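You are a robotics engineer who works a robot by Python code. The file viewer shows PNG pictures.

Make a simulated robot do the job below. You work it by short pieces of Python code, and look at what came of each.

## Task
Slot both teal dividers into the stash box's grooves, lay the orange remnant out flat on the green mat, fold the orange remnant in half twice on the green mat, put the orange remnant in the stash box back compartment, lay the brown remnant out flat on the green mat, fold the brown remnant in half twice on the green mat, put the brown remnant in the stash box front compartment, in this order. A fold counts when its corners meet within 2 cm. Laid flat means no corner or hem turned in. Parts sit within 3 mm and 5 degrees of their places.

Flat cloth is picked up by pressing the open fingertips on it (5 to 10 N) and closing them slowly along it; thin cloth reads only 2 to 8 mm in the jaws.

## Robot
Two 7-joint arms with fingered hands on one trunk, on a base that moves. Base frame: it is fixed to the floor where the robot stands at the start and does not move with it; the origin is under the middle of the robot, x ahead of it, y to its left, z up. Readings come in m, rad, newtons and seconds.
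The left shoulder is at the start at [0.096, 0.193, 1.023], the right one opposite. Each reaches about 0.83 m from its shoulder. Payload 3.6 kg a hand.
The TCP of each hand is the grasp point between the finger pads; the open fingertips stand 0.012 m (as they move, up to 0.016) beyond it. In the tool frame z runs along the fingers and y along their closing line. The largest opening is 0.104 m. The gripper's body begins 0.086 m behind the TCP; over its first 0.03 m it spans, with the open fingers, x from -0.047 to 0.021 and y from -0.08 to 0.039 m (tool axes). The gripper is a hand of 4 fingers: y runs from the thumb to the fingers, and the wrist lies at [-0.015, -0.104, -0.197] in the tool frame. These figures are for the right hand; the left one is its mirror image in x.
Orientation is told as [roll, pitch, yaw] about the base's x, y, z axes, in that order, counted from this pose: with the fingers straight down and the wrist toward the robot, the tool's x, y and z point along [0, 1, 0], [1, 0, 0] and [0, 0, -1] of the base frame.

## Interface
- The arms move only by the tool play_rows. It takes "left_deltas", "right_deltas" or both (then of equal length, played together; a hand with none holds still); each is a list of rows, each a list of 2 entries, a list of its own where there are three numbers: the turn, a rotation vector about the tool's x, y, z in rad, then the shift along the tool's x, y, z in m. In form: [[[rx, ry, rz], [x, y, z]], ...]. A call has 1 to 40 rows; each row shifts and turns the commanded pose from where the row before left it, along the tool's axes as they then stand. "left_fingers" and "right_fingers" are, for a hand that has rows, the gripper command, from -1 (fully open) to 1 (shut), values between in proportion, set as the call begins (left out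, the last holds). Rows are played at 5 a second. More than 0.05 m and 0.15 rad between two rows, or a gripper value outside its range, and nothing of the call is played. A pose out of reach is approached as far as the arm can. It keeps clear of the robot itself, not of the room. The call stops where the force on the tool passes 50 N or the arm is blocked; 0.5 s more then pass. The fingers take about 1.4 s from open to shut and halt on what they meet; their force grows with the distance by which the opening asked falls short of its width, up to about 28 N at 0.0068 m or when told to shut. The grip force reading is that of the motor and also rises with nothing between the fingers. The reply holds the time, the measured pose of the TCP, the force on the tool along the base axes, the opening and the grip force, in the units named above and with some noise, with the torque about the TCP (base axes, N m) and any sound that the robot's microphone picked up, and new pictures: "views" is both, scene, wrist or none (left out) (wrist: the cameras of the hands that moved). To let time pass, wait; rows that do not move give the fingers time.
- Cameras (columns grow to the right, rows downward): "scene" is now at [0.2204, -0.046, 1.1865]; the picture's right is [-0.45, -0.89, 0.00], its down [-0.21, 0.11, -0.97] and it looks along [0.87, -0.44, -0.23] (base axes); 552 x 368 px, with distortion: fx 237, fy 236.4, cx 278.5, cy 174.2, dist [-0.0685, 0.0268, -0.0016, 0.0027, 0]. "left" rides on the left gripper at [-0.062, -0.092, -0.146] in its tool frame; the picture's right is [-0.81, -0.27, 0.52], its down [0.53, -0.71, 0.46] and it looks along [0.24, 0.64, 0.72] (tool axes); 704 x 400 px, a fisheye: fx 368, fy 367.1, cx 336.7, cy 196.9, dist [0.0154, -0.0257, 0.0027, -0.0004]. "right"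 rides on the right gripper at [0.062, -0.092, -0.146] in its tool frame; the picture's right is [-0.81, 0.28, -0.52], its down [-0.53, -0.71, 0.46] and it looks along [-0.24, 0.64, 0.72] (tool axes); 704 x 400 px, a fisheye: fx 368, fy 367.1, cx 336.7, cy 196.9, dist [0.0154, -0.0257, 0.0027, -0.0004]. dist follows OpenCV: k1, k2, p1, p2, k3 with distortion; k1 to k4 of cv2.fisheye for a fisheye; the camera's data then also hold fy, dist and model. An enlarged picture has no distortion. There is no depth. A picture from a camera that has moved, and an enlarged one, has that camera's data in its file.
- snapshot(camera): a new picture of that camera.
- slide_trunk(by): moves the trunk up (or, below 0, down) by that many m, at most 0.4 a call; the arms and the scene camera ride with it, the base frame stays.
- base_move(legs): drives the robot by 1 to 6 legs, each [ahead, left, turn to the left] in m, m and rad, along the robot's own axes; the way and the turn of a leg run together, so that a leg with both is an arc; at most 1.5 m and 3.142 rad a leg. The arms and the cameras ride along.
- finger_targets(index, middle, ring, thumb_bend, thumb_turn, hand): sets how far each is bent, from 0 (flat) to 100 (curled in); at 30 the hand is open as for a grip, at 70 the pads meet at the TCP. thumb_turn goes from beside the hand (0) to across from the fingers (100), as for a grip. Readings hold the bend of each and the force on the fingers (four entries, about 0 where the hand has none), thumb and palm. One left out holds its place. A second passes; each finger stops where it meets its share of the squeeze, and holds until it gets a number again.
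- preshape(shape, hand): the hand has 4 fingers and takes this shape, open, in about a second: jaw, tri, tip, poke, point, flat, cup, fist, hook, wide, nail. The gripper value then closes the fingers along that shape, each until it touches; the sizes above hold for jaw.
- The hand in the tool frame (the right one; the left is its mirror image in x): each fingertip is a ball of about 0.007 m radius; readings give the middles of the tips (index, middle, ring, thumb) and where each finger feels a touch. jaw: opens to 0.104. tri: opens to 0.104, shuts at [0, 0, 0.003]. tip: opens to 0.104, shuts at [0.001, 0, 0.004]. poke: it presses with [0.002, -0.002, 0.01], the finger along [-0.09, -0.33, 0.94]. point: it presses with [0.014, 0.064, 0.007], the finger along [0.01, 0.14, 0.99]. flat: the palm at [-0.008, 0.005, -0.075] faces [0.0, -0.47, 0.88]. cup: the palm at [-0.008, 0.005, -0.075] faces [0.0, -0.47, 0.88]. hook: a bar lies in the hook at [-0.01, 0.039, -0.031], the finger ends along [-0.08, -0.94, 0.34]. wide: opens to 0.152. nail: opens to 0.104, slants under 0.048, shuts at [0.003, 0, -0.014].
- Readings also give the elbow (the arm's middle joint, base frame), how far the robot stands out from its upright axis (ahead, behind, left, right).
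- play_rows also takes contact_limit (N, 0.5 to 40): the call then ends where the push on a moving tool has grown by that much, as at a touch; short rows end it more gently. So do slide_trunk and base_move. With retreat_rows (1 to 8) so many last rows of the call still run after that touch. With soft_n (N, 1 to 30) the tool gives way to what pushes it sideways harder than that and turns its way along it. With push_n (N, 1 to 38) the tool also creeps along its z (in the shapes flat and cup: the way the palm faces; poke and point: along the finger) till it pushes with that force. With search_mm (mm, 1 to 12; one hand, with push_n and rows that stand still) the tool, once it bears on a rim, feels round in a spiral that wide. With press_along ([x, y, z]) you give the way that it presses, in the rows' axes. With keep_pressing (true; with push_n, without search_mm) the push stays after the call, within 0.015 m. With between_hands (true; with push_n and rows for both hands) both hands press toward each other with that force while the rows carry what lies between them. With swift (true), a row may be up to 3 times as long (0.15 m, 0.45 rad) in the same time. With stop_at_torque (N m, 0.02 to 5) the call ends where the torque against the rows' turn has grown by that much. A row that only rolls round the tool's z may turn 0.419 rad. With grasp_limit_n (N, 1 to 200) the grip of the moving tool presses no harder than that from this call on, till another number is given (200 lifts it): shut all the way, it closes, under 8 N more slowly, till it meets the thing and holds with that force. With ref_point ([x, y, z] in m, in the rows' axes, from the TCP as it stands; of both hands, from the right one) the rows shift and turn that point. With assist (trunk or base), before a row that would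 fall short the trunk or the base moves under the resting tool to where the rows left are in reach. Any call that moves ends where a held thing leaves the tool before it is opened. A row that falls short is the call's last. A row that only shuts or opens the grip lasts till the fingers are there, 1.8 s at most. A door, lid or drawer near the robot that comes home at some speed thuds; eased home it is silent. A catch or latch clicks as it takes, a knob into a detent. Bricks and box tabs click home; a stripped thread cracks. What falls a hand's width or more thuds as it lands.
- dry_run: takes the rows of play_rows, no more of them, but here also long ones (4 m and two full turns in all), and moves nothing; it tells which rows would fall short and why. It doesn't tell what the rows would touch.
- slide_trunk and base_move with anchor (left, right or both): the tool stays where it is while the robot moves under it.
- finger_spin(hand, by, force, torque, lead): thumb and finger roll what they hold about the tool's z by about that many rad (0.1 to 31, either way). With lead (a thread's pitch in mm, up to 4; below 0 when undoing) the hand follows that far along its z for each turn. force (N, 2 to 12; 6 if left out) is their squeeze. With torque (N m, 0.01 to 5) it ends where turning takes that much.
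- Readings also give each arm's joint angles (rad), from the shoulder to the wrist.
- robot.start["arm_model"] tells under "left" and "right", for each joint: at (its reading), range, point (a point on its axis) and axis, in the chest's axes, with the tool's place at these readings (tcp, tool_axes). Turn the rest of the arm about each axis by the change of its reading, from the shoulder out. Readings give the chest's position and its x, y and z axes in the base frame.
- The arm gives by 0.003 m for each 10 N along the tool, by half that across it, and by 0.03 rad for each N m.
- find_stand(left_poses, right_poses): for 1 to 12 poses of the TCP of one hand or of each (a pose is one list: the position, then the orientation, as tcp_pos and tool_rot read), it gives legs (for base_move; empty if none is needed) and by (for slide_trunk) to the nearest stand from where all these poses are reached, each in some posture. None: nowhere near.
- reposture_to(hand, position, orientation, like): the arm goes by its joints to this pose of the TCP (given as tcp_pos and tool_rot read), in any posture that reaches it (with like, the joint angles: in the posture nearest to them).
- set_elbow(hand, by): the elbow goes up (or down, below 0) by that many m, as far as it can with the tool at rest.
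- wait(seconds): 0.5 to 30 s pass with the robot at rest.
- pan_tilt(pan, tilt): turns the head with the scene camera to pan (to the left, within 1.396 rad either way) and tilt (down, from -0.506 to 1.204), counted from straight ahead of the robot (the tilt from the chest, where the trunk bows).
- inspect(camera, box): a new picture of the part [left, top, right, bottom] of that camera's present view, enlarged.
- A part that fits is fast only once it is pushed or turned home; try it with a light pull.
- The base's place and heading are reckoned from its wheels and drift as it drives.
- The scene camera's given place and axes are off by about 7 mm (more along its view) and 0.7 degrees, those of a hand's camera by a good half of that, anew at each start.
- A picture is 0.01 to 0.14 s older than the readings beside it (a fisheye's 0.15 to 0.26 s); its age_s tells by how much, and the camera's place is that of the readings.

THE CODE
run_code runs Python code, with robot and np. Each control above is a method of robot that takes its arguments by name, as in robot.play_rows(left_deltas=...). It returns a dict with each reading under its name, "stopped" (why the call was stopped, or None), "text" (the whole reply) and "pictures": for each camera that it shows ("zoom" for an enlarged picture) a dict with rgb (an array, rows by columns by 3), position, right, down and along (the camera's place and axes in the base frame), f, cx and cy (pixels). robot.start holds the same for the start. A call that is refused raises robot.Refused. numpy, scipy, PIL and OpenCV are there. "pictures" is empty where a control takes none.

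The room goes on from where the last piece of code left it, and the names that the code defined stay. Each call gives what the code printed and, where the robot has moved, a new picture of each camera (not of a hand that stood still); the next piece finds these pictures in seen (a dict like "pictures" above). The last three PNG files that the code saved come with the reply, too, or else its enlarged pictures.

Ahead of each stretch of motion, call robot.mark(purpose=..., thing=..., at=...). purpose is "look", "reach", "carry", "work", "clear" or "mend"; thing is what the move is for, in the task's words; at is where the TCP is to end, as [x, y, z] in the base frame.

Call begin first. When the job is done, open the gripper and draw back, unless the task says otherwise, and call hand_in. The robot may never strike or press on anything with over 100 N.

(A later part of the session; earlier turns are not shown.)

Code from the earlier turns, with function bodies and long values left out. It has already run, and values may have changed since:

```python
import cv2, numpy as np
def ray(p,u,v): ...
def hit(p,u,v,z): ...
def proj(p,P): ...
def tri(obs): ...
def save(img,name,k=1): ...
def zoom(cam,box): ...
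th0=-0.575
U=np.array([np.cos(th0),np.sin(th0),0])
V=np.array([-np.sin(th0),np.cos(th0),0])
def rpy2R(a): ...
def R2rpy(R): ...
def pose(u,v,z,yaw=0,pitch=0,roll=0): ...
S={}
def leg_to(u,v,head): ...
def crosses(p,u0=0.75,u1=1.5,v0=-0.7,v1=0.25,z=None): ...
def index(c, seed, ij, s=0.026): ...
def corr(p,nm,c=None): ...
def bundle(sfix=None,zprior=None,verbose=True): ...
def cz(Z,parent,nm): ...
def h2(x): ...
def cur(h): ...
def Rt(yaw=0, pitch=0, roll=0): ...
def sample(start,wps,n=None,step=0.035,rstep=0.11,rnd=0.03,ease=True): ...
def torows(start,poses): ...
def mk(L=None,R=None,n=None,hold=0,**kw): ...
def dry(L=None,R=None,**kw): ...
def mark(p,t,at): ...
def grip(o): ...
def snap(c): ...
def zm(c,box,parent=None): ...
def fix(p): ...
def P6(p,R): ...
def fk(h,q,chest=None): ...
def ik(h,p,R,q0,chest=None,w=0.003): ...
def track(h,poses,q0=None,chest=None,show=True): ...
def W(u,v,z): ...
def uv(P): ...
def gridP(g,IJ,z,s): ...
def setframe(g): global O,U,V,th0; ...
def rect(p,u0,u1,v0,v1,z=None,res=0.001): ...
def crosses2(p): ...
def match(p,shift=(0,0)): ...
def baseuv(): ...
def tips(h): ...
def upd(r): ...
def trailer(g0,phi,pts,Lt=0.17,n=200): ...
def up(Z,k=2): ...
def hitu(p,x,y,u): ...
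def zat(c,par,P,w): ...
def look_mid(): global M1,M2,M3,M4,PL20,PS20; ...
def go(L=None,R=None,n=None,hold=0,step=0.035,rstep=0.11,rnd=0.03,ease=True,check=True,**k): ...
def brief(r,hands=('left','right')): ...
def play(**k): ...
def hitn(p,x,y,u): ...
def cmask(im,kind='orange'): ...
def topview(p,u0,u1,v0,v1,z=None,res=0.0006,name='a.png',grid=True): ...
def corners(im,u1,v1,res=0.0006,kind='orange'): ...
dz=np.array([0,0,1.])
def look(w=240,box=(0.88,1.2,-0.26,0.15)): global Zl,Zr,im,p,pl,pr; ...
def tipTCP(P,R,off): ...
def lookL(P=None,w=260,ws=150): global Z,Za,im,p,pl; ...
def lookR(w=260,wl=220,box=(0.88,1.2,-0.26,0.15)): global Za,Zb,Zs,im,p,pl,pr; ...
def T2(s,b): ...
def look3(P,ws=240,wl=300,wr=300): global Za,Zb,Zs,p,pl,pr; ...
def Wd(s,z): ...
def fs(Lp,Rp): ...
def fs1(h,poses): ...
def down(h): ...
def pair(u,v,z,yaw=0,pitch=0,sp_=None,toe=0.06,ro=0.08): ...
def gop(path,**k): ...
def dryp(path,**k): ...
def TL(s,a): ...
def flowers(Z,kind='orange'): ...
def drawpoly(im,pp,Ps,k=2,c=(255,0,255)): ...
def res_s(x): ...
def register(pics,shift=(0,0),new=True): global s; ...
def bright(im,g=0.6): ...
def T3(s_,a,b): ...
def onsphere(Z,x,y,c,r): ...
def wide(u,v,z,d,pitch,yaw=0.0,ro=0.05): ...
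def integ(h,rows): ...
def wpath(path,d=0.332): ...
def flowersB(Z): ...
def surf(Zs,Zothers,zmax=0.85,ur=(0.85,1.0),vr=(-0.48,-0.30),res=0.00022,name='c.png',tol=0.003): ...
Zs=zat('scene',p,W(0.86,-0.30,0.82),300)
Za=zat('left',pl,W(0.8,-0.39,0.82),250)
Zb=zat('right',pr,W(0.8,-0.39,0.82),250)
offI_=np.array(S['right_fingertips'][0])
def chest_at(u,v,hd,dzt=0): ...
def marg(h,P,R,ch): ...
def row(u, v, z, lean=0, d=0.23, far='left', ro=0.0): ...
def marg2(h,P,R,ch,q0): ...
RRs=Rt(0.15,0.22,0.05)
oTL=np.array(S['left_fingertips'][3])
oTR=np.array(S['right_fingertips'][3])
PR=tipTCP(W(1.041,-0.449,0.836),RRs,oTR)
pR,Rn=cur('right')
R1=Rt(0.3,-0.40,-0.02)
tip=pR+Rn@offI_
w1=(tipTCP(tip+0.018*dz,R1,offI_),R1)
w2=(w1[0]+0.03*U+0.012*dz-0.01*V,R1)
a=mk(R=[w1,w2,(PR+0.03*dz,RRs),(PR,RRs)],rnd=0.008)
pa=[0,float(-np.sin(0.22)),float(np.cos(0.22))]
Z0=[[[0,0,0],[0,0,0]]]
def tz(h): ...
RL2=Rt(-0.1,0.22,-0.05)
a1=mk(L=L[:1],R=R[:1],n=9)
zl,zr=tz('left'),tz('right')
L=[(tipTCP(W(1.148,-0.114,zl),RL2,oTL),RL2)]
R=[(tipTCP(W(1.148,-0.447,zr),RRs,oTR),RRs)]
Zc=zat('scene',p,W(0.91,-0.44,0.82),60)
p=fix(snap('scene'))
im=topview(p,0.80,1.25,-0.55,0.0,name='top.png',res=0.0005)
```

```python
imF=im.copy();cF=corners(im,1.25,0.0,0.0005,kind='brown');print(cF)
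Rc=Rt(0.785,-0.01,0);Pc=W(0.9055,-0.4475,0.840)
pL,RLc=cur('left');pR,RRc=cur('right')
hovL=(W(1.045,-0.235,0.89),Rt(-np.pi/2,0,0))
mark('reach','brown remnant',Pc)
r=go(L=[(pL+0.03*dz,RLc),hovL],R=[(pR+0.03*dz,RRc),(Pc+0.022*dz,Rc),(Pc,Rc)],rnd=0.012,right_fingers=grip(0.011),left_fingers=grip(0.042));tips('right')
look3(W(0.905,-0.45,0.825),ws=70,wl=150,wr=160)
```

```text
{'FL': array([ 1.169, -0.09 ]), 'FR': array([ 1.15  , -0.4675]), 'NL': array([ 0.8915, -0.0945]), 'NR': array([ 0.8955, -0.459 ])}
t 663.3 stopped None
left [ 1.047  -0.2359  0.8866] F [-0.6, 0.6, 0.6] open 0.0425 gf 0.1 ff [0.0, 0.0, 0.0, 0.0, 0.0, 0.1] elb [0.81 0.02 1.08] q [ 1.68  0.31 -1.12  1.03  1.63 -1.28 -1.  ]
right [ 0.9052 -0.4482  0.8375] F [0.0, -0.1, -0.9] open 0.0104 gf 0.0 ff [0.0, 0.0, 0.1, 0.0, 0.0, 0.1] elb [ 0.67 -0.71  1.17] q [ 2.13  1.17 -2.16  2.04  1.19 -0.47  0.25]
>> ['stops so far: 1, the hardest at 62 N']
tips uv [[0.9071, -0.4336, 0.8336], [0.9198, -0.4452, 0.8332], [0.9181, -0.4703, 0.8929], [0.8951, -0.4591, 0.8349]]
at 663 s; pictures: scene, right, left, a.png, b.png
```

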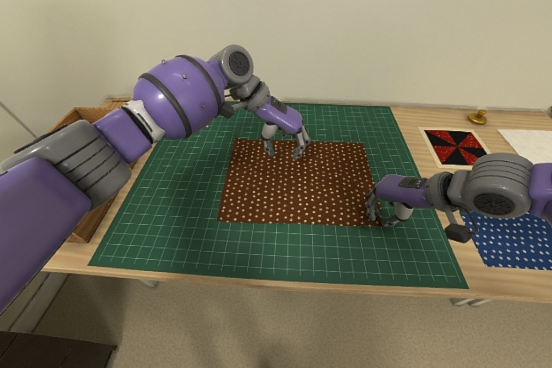

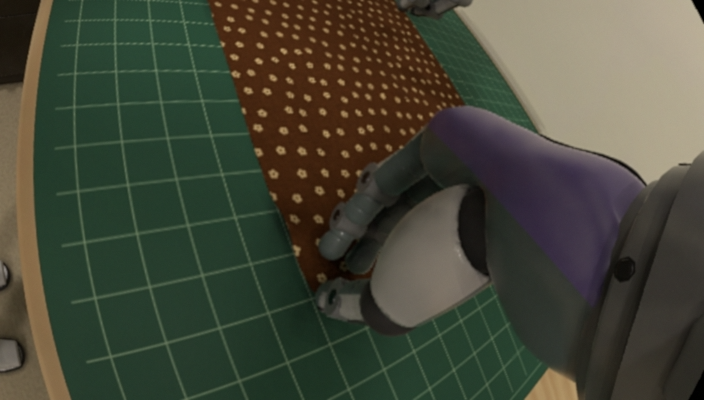

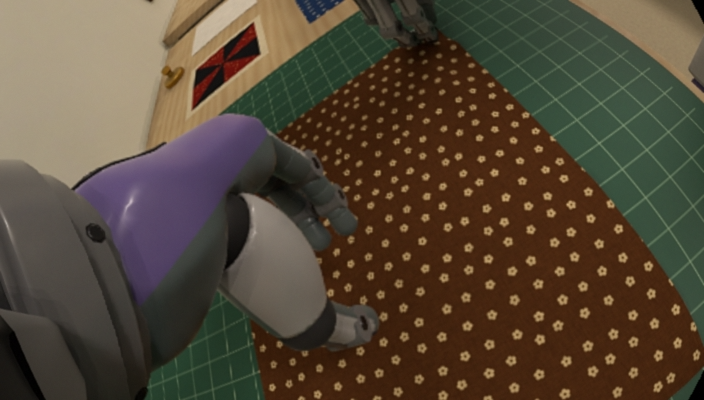

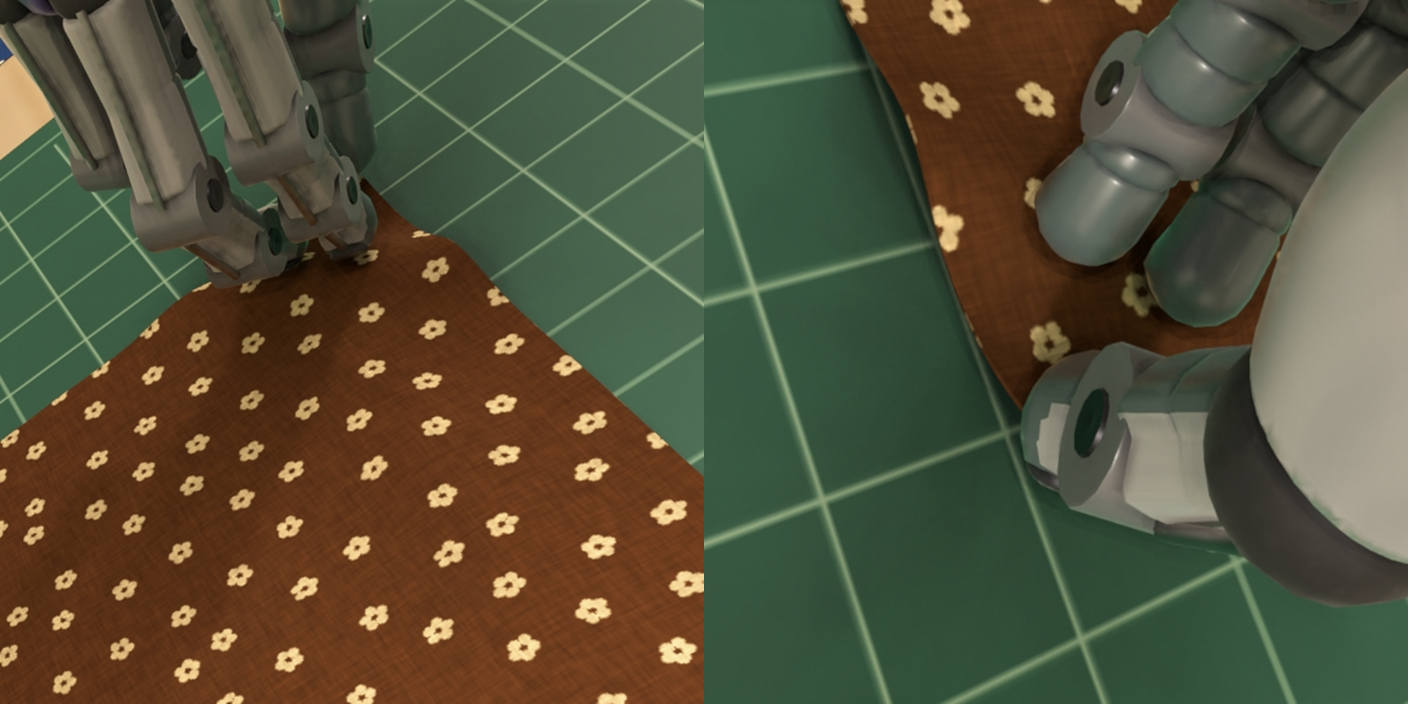

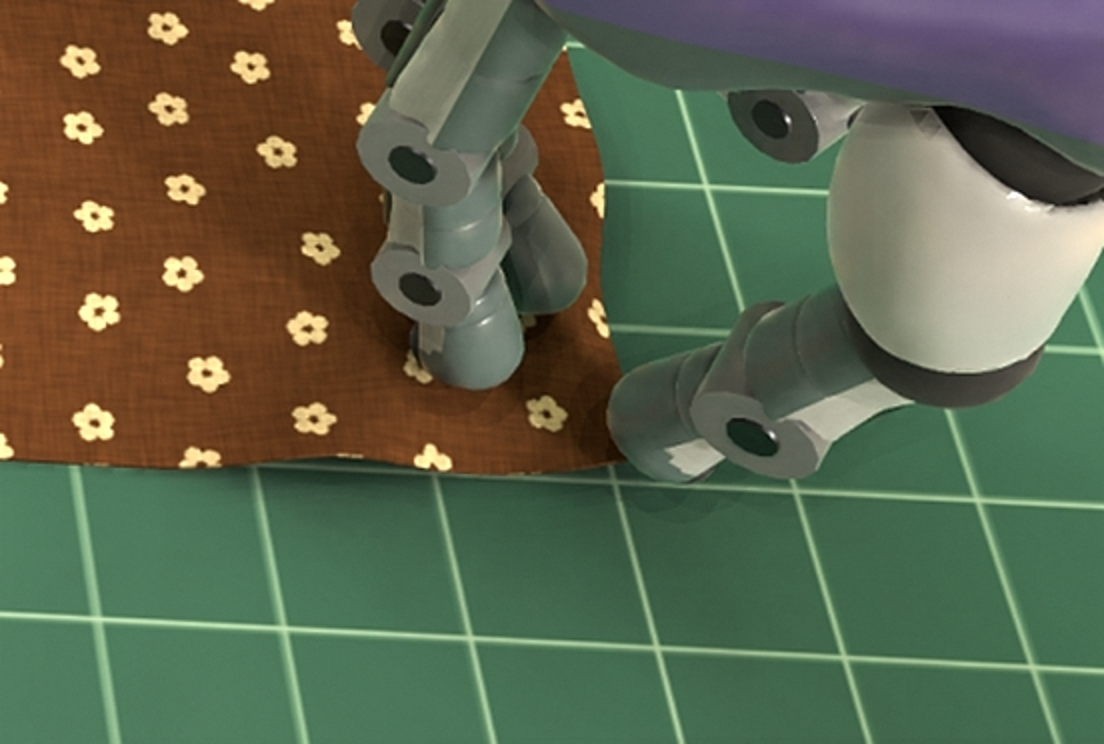

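```python
Rc=Rt(0.785,0.04,0);Pc=W(0.9062,-0.4445,0.8335)
mark('work','brown remnant',Pc)
r=go(R=[(Pc,Rc)],n=3,contact_limit=4)
r=play(right_deltas=Z0*35,push_n=8,press_along=down('right'));tips('right')
look3(W(0.905,-0.45,0.825),ws=70,wl=150,wr=160)
```

```text
t 664.4 stopped None
right [ 0.9067 -0.4446  0.8346] F [-0.2, -0.3, -1.0] open 0.0104 gf 0.1 ff [0.1, 0.1, 0.0, 0.1, 0.0, 0.1] elb [ 0.66 -0.72  1.16] q [ 2.1   1.18 -2.15  2.04  1.13 -0.42  0.28]
>> ['stops so far: 1, the hardest at 62 N']
t 671.9 stopped None
right [ 0.9065 -0.4447  0.83  ] F [0.2, -0.1, 2.6] open 0.0123 gf 7.0 ff [0.0, 0.0, 0.1, 0.0, 0.7, 0.0] elb [ 0.66 -0.72  1.16] q [ 2.08  1.17 -2.14  2.04  1.12 -0.42  0.29]
>> ['stops so far: 1, the hardest at 62 N']
tips uv [[0.9066, -0.4331, 0.8283], [0.92, -0.4446, 0.8283], [0.918, -0.468, 0.8882], [0.9006, -0.4484, 0.8293]]
touch [None, None, None, [0.8975, -0.4474, 0.8196]]
at 672 s; pictures: scene, right, a.png, b.png
```

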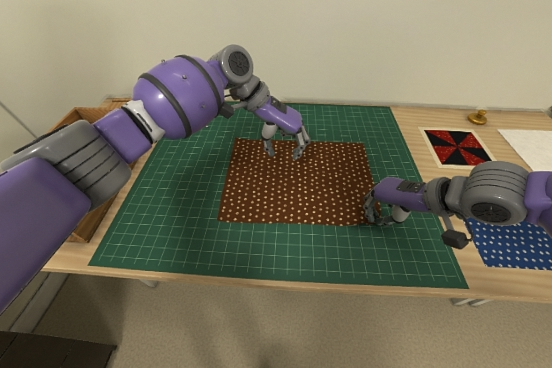

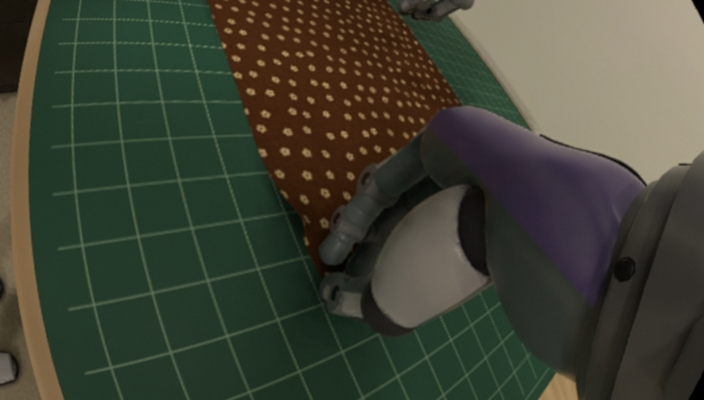

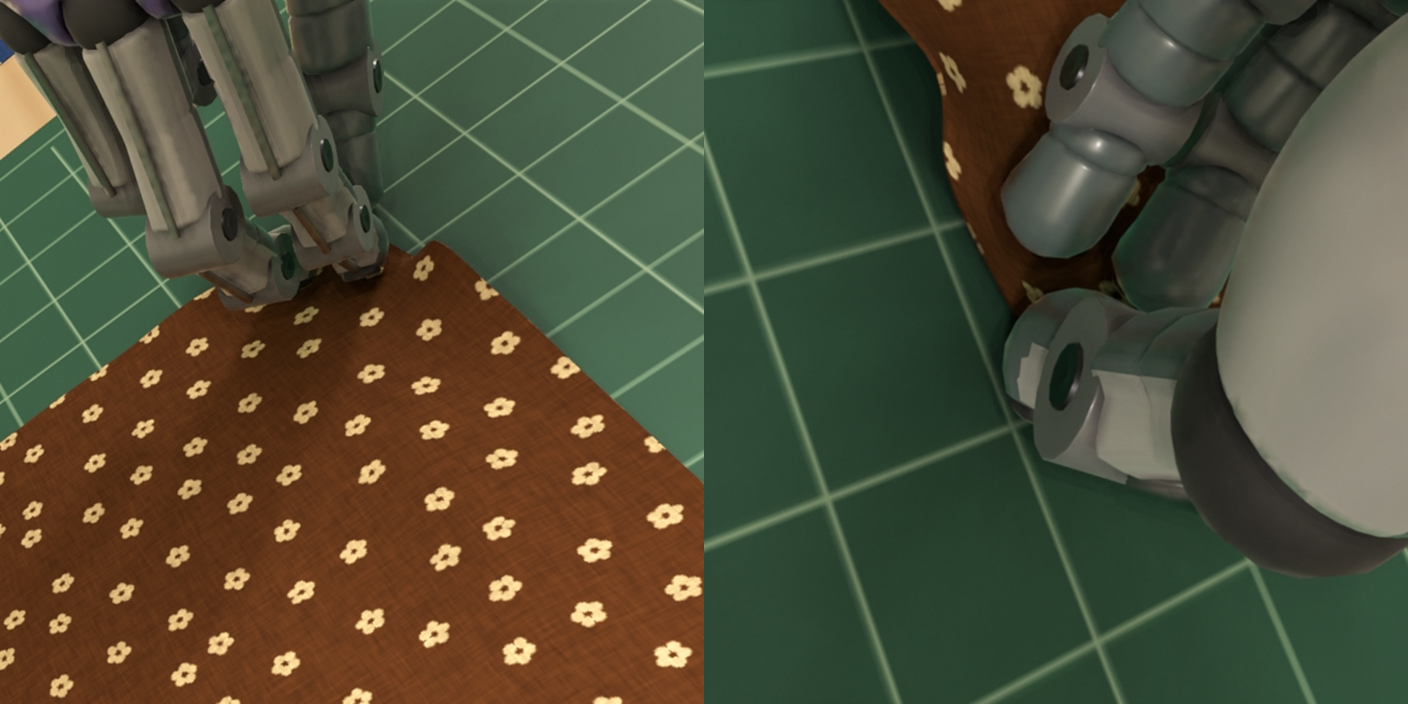

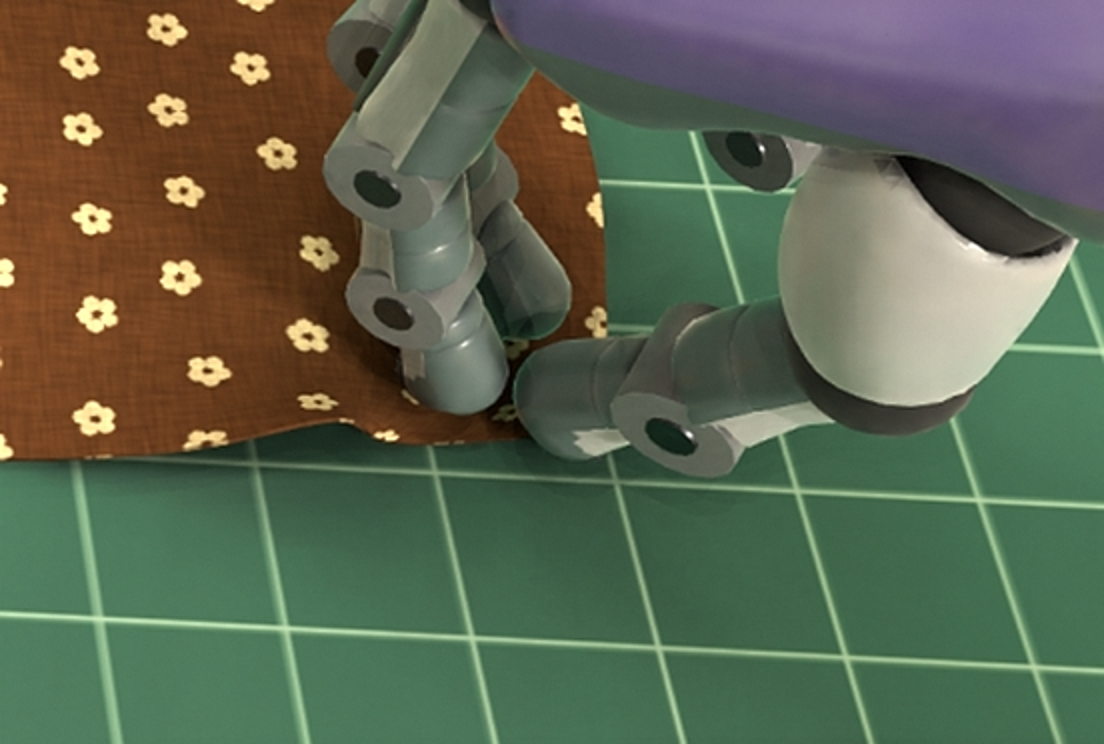

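```python
pR,RRc=cur('right');dg=(U+V)/np.sqrt(2)
mark('mend','brown remnant',pR-0.005*dg)
r=go(R=[(pR-0.005*dg,RRc)],n=5,hold=3,right_fingers=grip(0.018),push_n=4,press_along=down('right'));tips('right')
look3(W(0.905,-0.45,0.825),ws=70,wl=150,wr=160)
```

```text
t 674.6 stopped None
right [ 0.9042 -0.447   0.8321] F [1.0, 0.8, 3.4] open 0.0138 gf 0.4 ff [0.1, 0.1, 0.0, 0.1, 3.1, 0.0] elb [ 0.66 -0.72  1.16] q [ 2.09  1.19 -2.14  2.04  1.13 -0.42  0.27]
>> ['stops so far: 1, the hardest at 62 N']
tips uv [[0.9064, -0.4321, 0.8298], [0.9189, -0.4454, 0.8282], [0.9165, -0.4707, 0.89], [0.8955, -0.4555, 0.8293]]
touch [None, None, None, [0.8909, -0.454, 0.8203]]
at 675 s; pictures: scene, right, a.png, b.png
```

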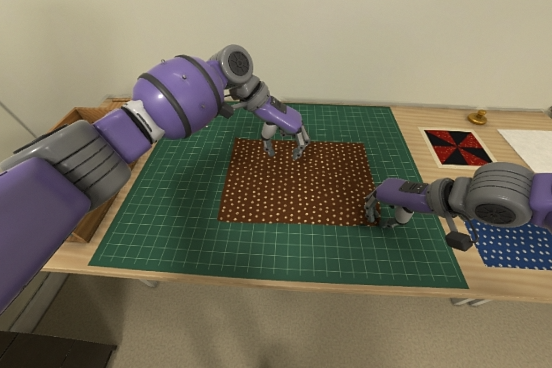

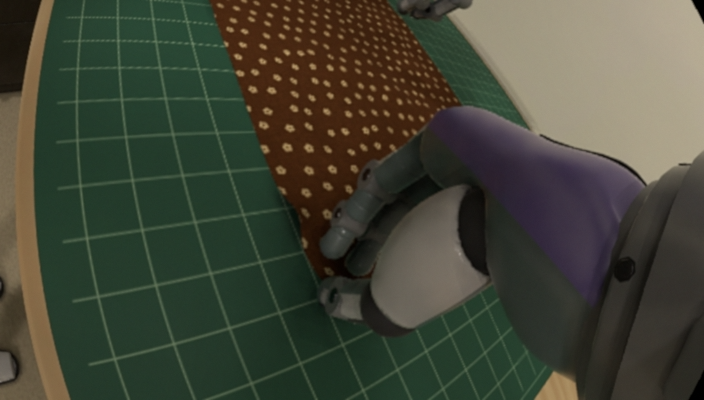

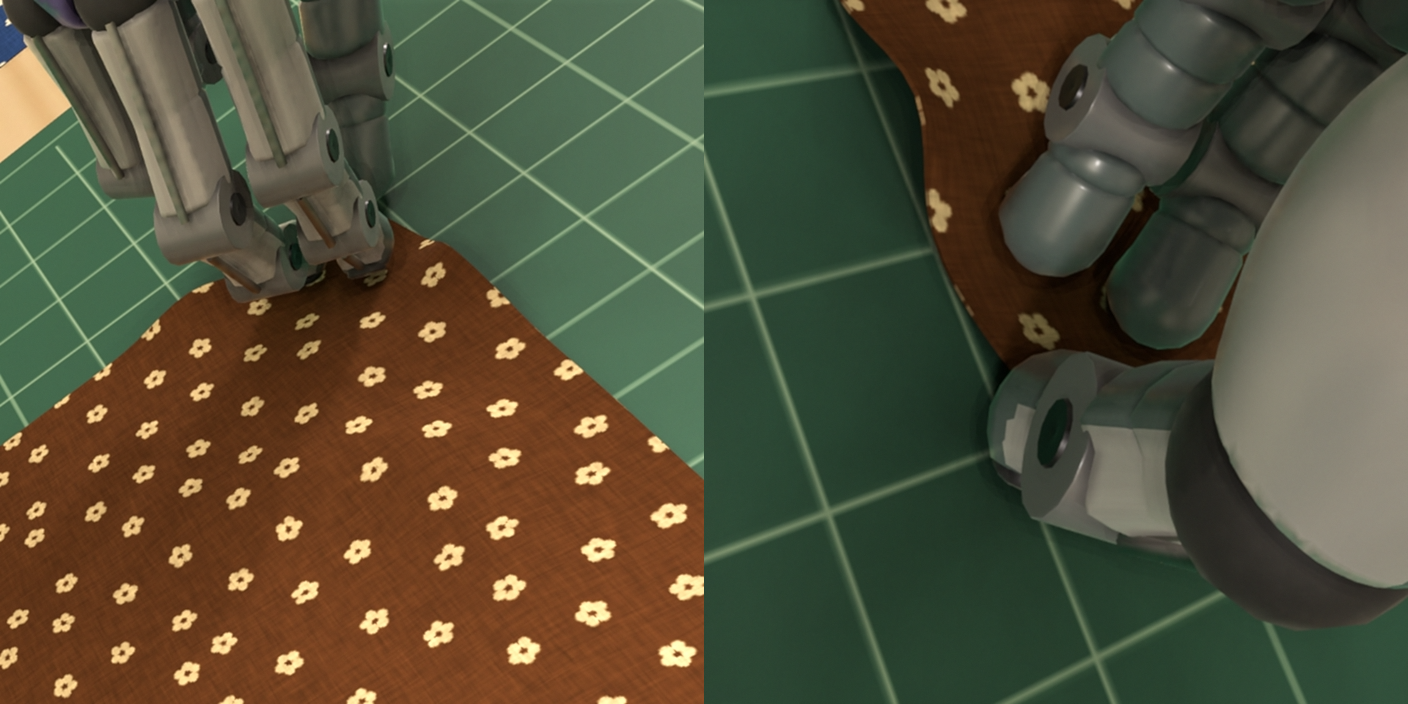

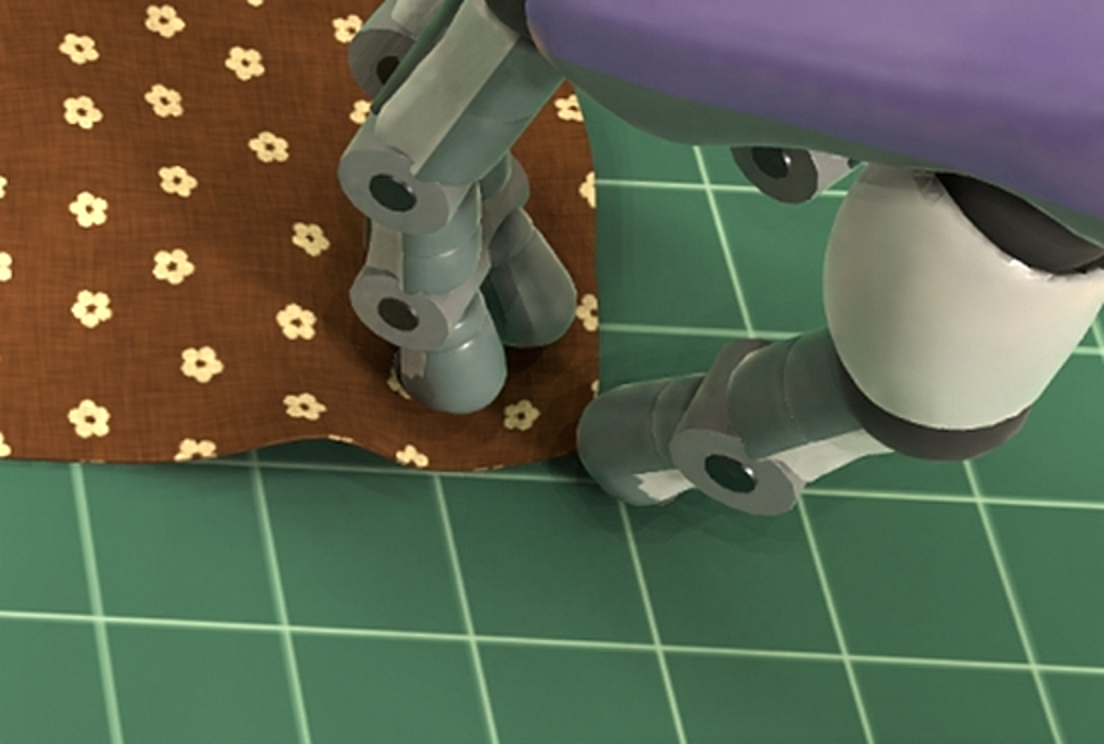

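```python
pR,RRc=cur('right');oI=np.array(S['right_fingertips'][0])
Rs=Rt(0.785,-0.3,-0.12)
mark('mend','brown remnant',W(0.90,-0.46,0.85))
tR=tipTCP(W(0.915,-0.437,0.842),Rs,oI)
r=go(L=[(W(1.02,-0.29,0.87),Rt(-np.pi/2,0,0)),(W(1.00,-0.32,0.842),Rt(-np.pi/2,0,0))],R=[(pR+0.014*dz,RRc),(tR,Rs)],rnd=0.006,right_fingers=grip(0.024));tips('right');tips('left')
look3(W(0.905,-0.45,0.825),ws=70,wl=150,wr=160)
```

```text
t 676.1 stopped None
left [ 1.001  -0.3207  0.8422] F [-0.4, 0.3, -0.2] open 0.0425 gf 0.1 ff [0.0, 0.0, 0.0, 0.0, 0.0, 0.0] elb [ 0.81 -0.02  1.05] q [ 1.6   0.21 -1.22  1.14  1.52 -1.12 -0.81]
right [ 0.913  -0.4512  0.8479] F [-0.6, -0.3, 0.3] open 0.0241 gf 0.1 ff [0.1, 0.0, 0.0, 0.0, 0.0, 0.1] elb [ 0.71 -0.68  1.19] q [ 2.2   0.98 -2.12  2.    1.22 -0.84  0.32]
>> ['stops so far: 1, the hardest at 62 N']
tips uv [[0.9187, -0.4329, 0.8377], [0.9315, -0.4454, 0.8397], [0.9333, -0.4567, 0.9046], [0.8986, -0.4655, 0.8511]]
tips uv [[0.9913, -0.3484, 0.8381], [1.0097, -0.3485, 0.8382], [1.0263, -0.314, 0.8985], [1.0008, -0.2925, 0.8398]]
at 676 s; pictures: scene, right, left, a.png, b.png
```

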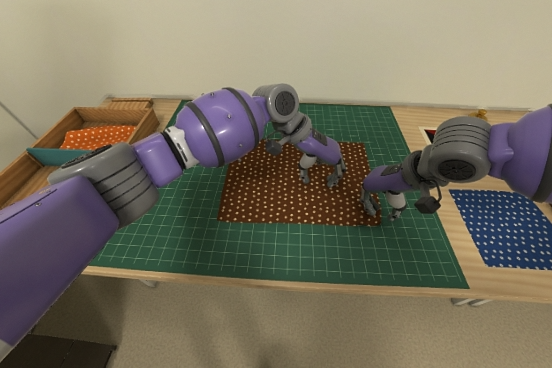

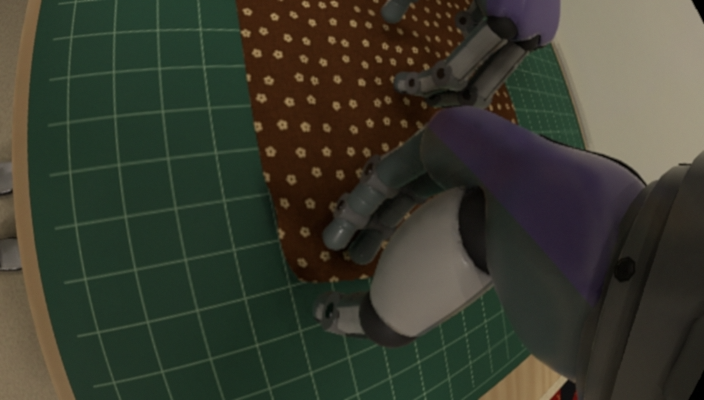

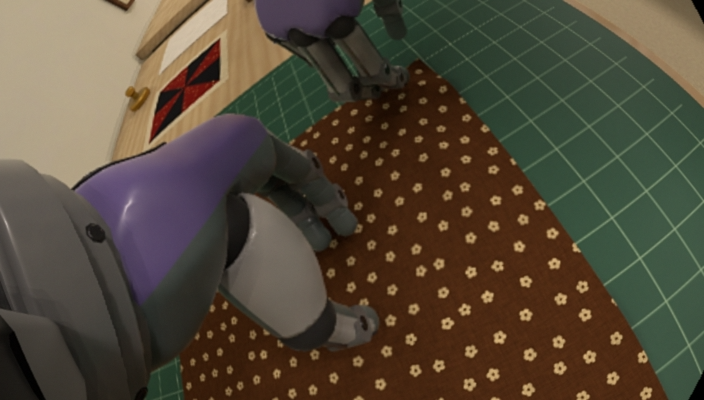

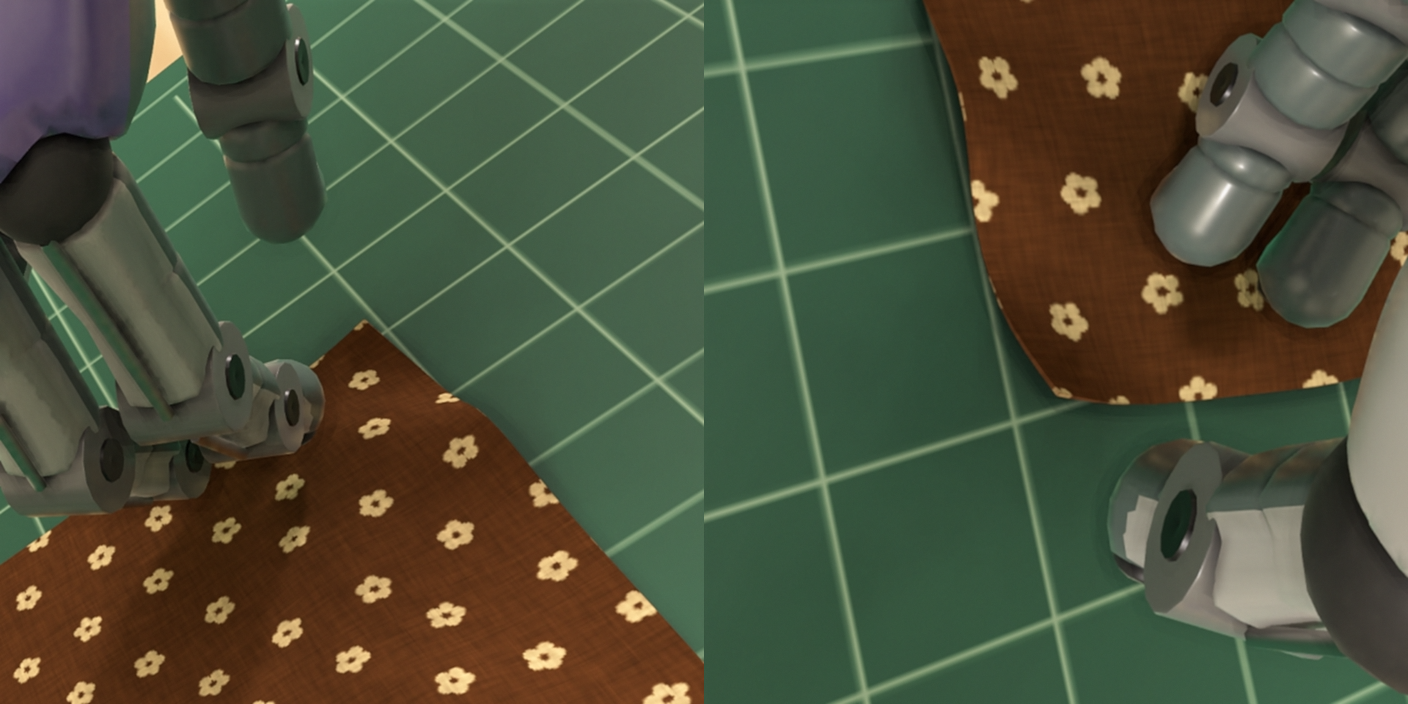

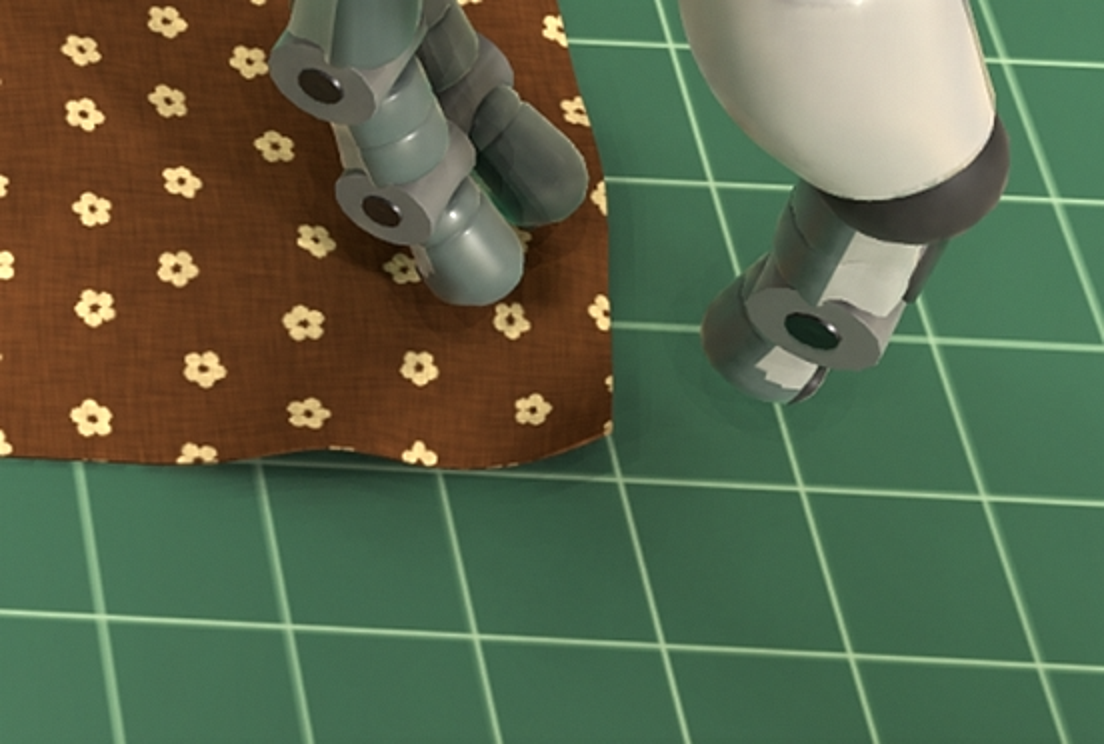

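```python
print('tip',T3((610,432),(365,321),(1053,394)))
print('f1',T3((533,409),(364,380),(1069,321)),'f2',T3((419,368),(374,427),(1080,192)),'f3',T3((308,413),(461,451),(998,76)),'f4',T3((303,323),(375,502),(1101,78)))
pts=surf(Zs,[Za,Zb],ur=(0.87,0.99),vr=(-0.49,-0.36),res=0.0002)
```

```text
tip (array([ 0.8964, -0.4552,  0.8254]), [0.0011, 0.003, 0.0041])
f1 (array([ 0.9027, -0.4472,  0.8206]), [0.0013, 0.0032, 0.0045]) f2 (array([ 0.907 , -0.4308,  0.8236]), [0.0014, 0.003, 0.0043]) f3 (array([ 0.899 , -0.4133,  0.8233]), [0.0013, 0.0032, 0.0043]) f4 (array([ 0.9147, -0.4161,  0.8222]), [0.0014, 0.003, 0.0044])
at 676 s; pictures: c.png
```

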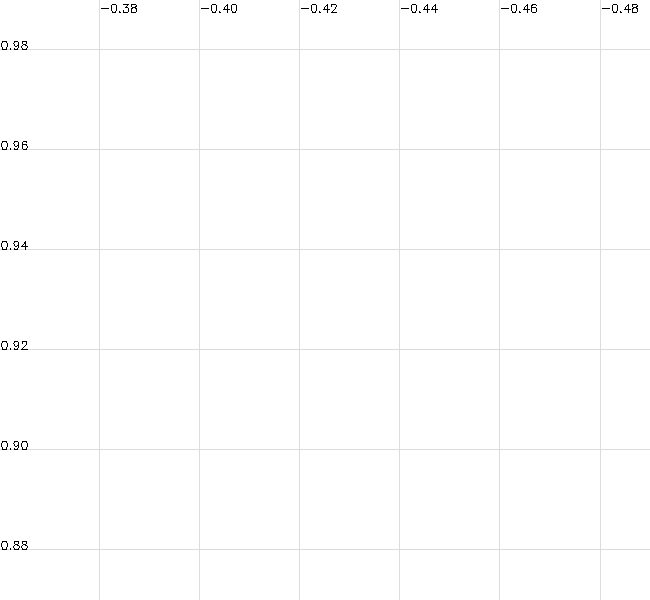

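```python
a,b=row(1.0275-0.102,-0.283,0.885,0,0.231)
mark('reach','brown remnant',W(1.143,-0.283,0.885))
pR,RRc=cur('right')
r=go(L=[a],R=[(pR+0.025*dz,RRc),b],rnd=0.012,right_fingers=grip(0.042))
r=upd(robot.base_move(legs=[leg_to(0.556,-0.2454,th0)]));brief(r)
p=snap('scene');register([p]);p=fix(p);print(baseuv(),uv(cur('left')[0]),uv(cur('right')[0]))
im=topview(p,0.82,1.25,-0.55,0.0,name='top.png',res=0.0005)
```

```text
t 678.7 stopped None
left [ 1.0416 -0.2821  0.8871] F [0.1, 0.0, 0.6] open 0.0425 gf 0.0 ff [0.0, 0.0, 0.1, 0.0, 0.0, 0.0] elb [ 0.82 -0.01  1.08] q [ 1.7   0.21 -1.16  0.98  1.62 -1.23 -0.96]
right [ 0.8093 -0.2836  0.887 ] F [-0.2, 0.0, 0.3] open 0.0416 gf 0.0 ff [0.1, 0.1, 0.1, 0.1, 0.0, 0.0] elb [ 0.75 -0.65  1.18] q [ 2.15  0.82 -2.02  2.22  1.57 -0.6  -0.29]
>> ['stops so far: 1, the hardest at 62 N']
t 680.2 stopped None
left [ 1.1439 -0.2769  0.8845] F [-0.6, 0.7, -0.5] open 0.0425 gf 0.1 ff [0.0, 0.1, 0.1, 0.0, 0.1, 0.0] elb [ 0.92 -0.01  1.08] q [ 1.7   0.21 -1.16  0.98  1.62 -1.23 -0.96]
right [ 0.9103 -0.2801  0.8849] F [0.5, 0.6, -0.4] open 0.0416 gf 0.1 ff [0.1, 0.0, 0.1, 0.1, 0.0, 0.0] elb [ 0.86 -0.65  1.18] q [ 2.15  0.82 -2.02  2.22  1.57 -0.6  -0.29]
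scene 633 270 seen minus expected mm [-0.0855  0.0471] [0. 0.] [22. 28.]
g [1.355  0.1371 0.0006] rms 0.21784932113526115
[ 0.5546 -0.2431  0.0026] [ 1.1438 -0.2769  0.8845] [ 0.9102 -0.2802  0.8849]
at 680 s; pictures: scene, right, left, top.png
```

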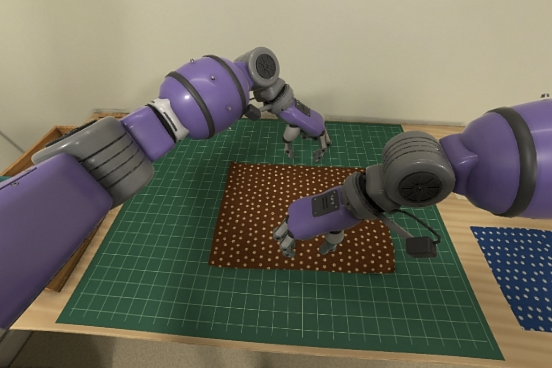

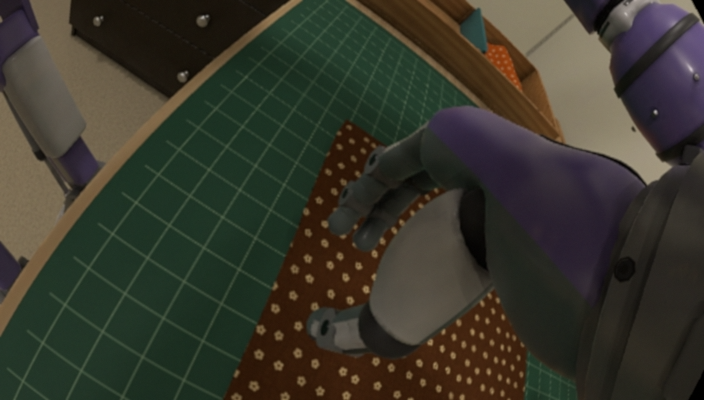

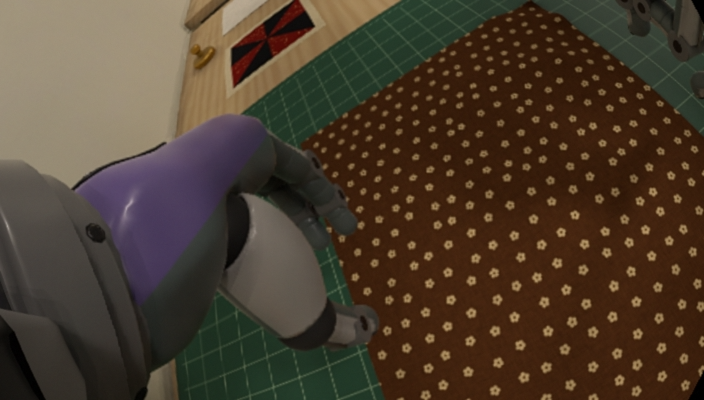

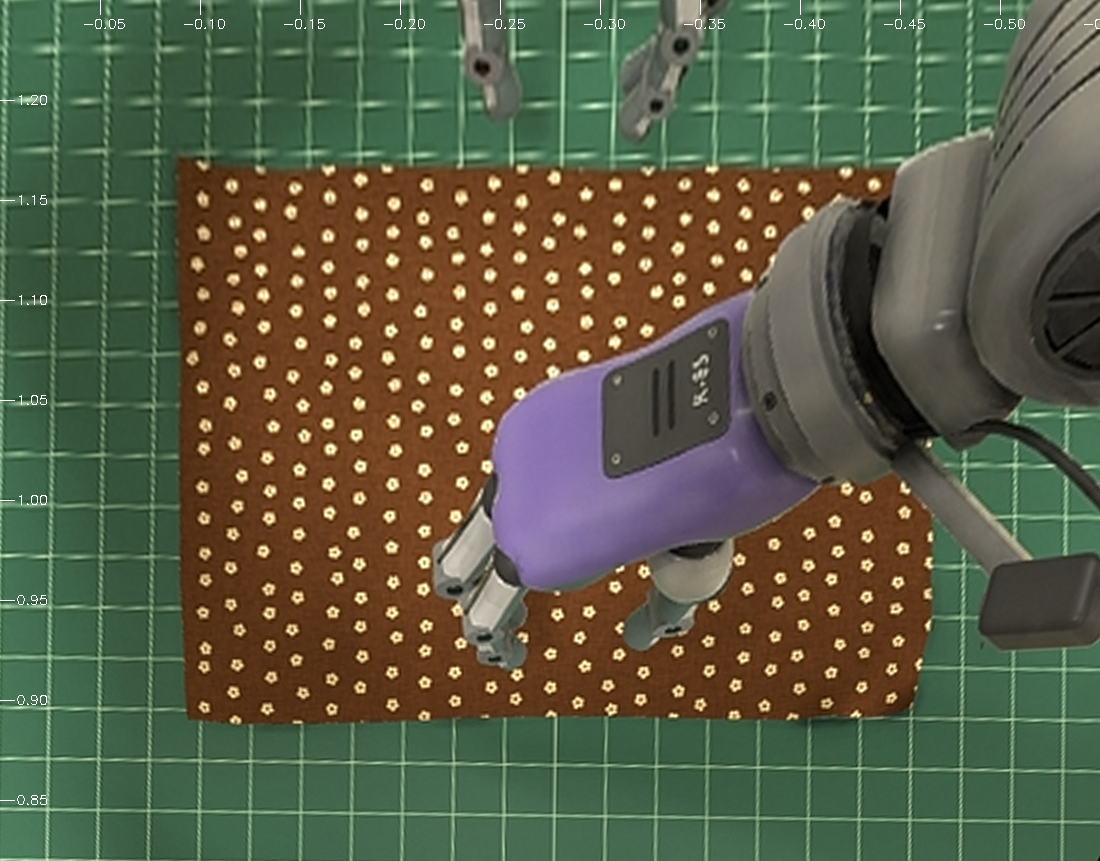

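```python
pFlat=p;imFlat=im.copy()
a,b=row(1.0285,-0.2835,0.839,0,0.229);b=(b[0]+0.002*V,b[1])
mark('reach','brown remnant',a[0])
r=go(L=[a],R=[b],n=5,hold=1);tips('left');tips('right')
p=fix(snap('scene'));outs=[];ZZ={}
for h in('left','right'):
    P,R_=cur(h);Z=zat('scene',p,P,72);ZZ[h]=Z;o=cv2.resize(Z['rgb'],None,fx=2,fy=2,interpolation=cv2.INTER_CUBIC)
    for i in(0,1,3):
        X=P+R_@np.array(S[h+'_fingertips'][i]);x,y=proj(Z,X);x2,_=proj(Z,X+0.007*np.array(Z['right']))
        cv2.circle(o,(int(2*x+0.5),int(2*y+0.5)),int(2*abs(x2-x)),(255,0,255),1)
    save(o,h+'.png')
```

```text
t 681.7 stopped None
left [ 1.1422 -0.2846  0.8389] F [0.2, 0.1, 0.8] open 0.0425 gf 0.0 ff [0.0, 0.0, 0.0, 0.0, 0.0, 0.0] elb [ 0.91 -0.03  1.06] q [ 1.63  0.16 -1.17  0.89  1.59 -1.18 -1.04]
right [ 0.9132 -0.2825  0.8406] F [-0.2, 0.0, -0.2] open 0.0416 gf 0.0 ff [0.0, 0.1, 0.0, 0.0, 0.1, 0.0] elb [ 0.86 -0.64  1.16] q [ 2.04  0.8  -2.05  2.14  1.48 -0.54 -0.3 ]
>> ['stops so far: 1, the hardest at 62 N']
tips uv [[1.1326, -0.3122, 0.835], [1.151, -0.3123, 0.835], [1.1677, -0.2775, 0.8951], [1.142, -0.2564, 0.8363]]
tips uv [[0.9041, -0.2551, 0.837], [0.9215, -0.2542, 0.8367], [0.9387, -0.289, 0.8951], [0.9136, -0.3105, 0.8377]]
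at 682 s; pictures: scene, right, left, left.png, right.png
```

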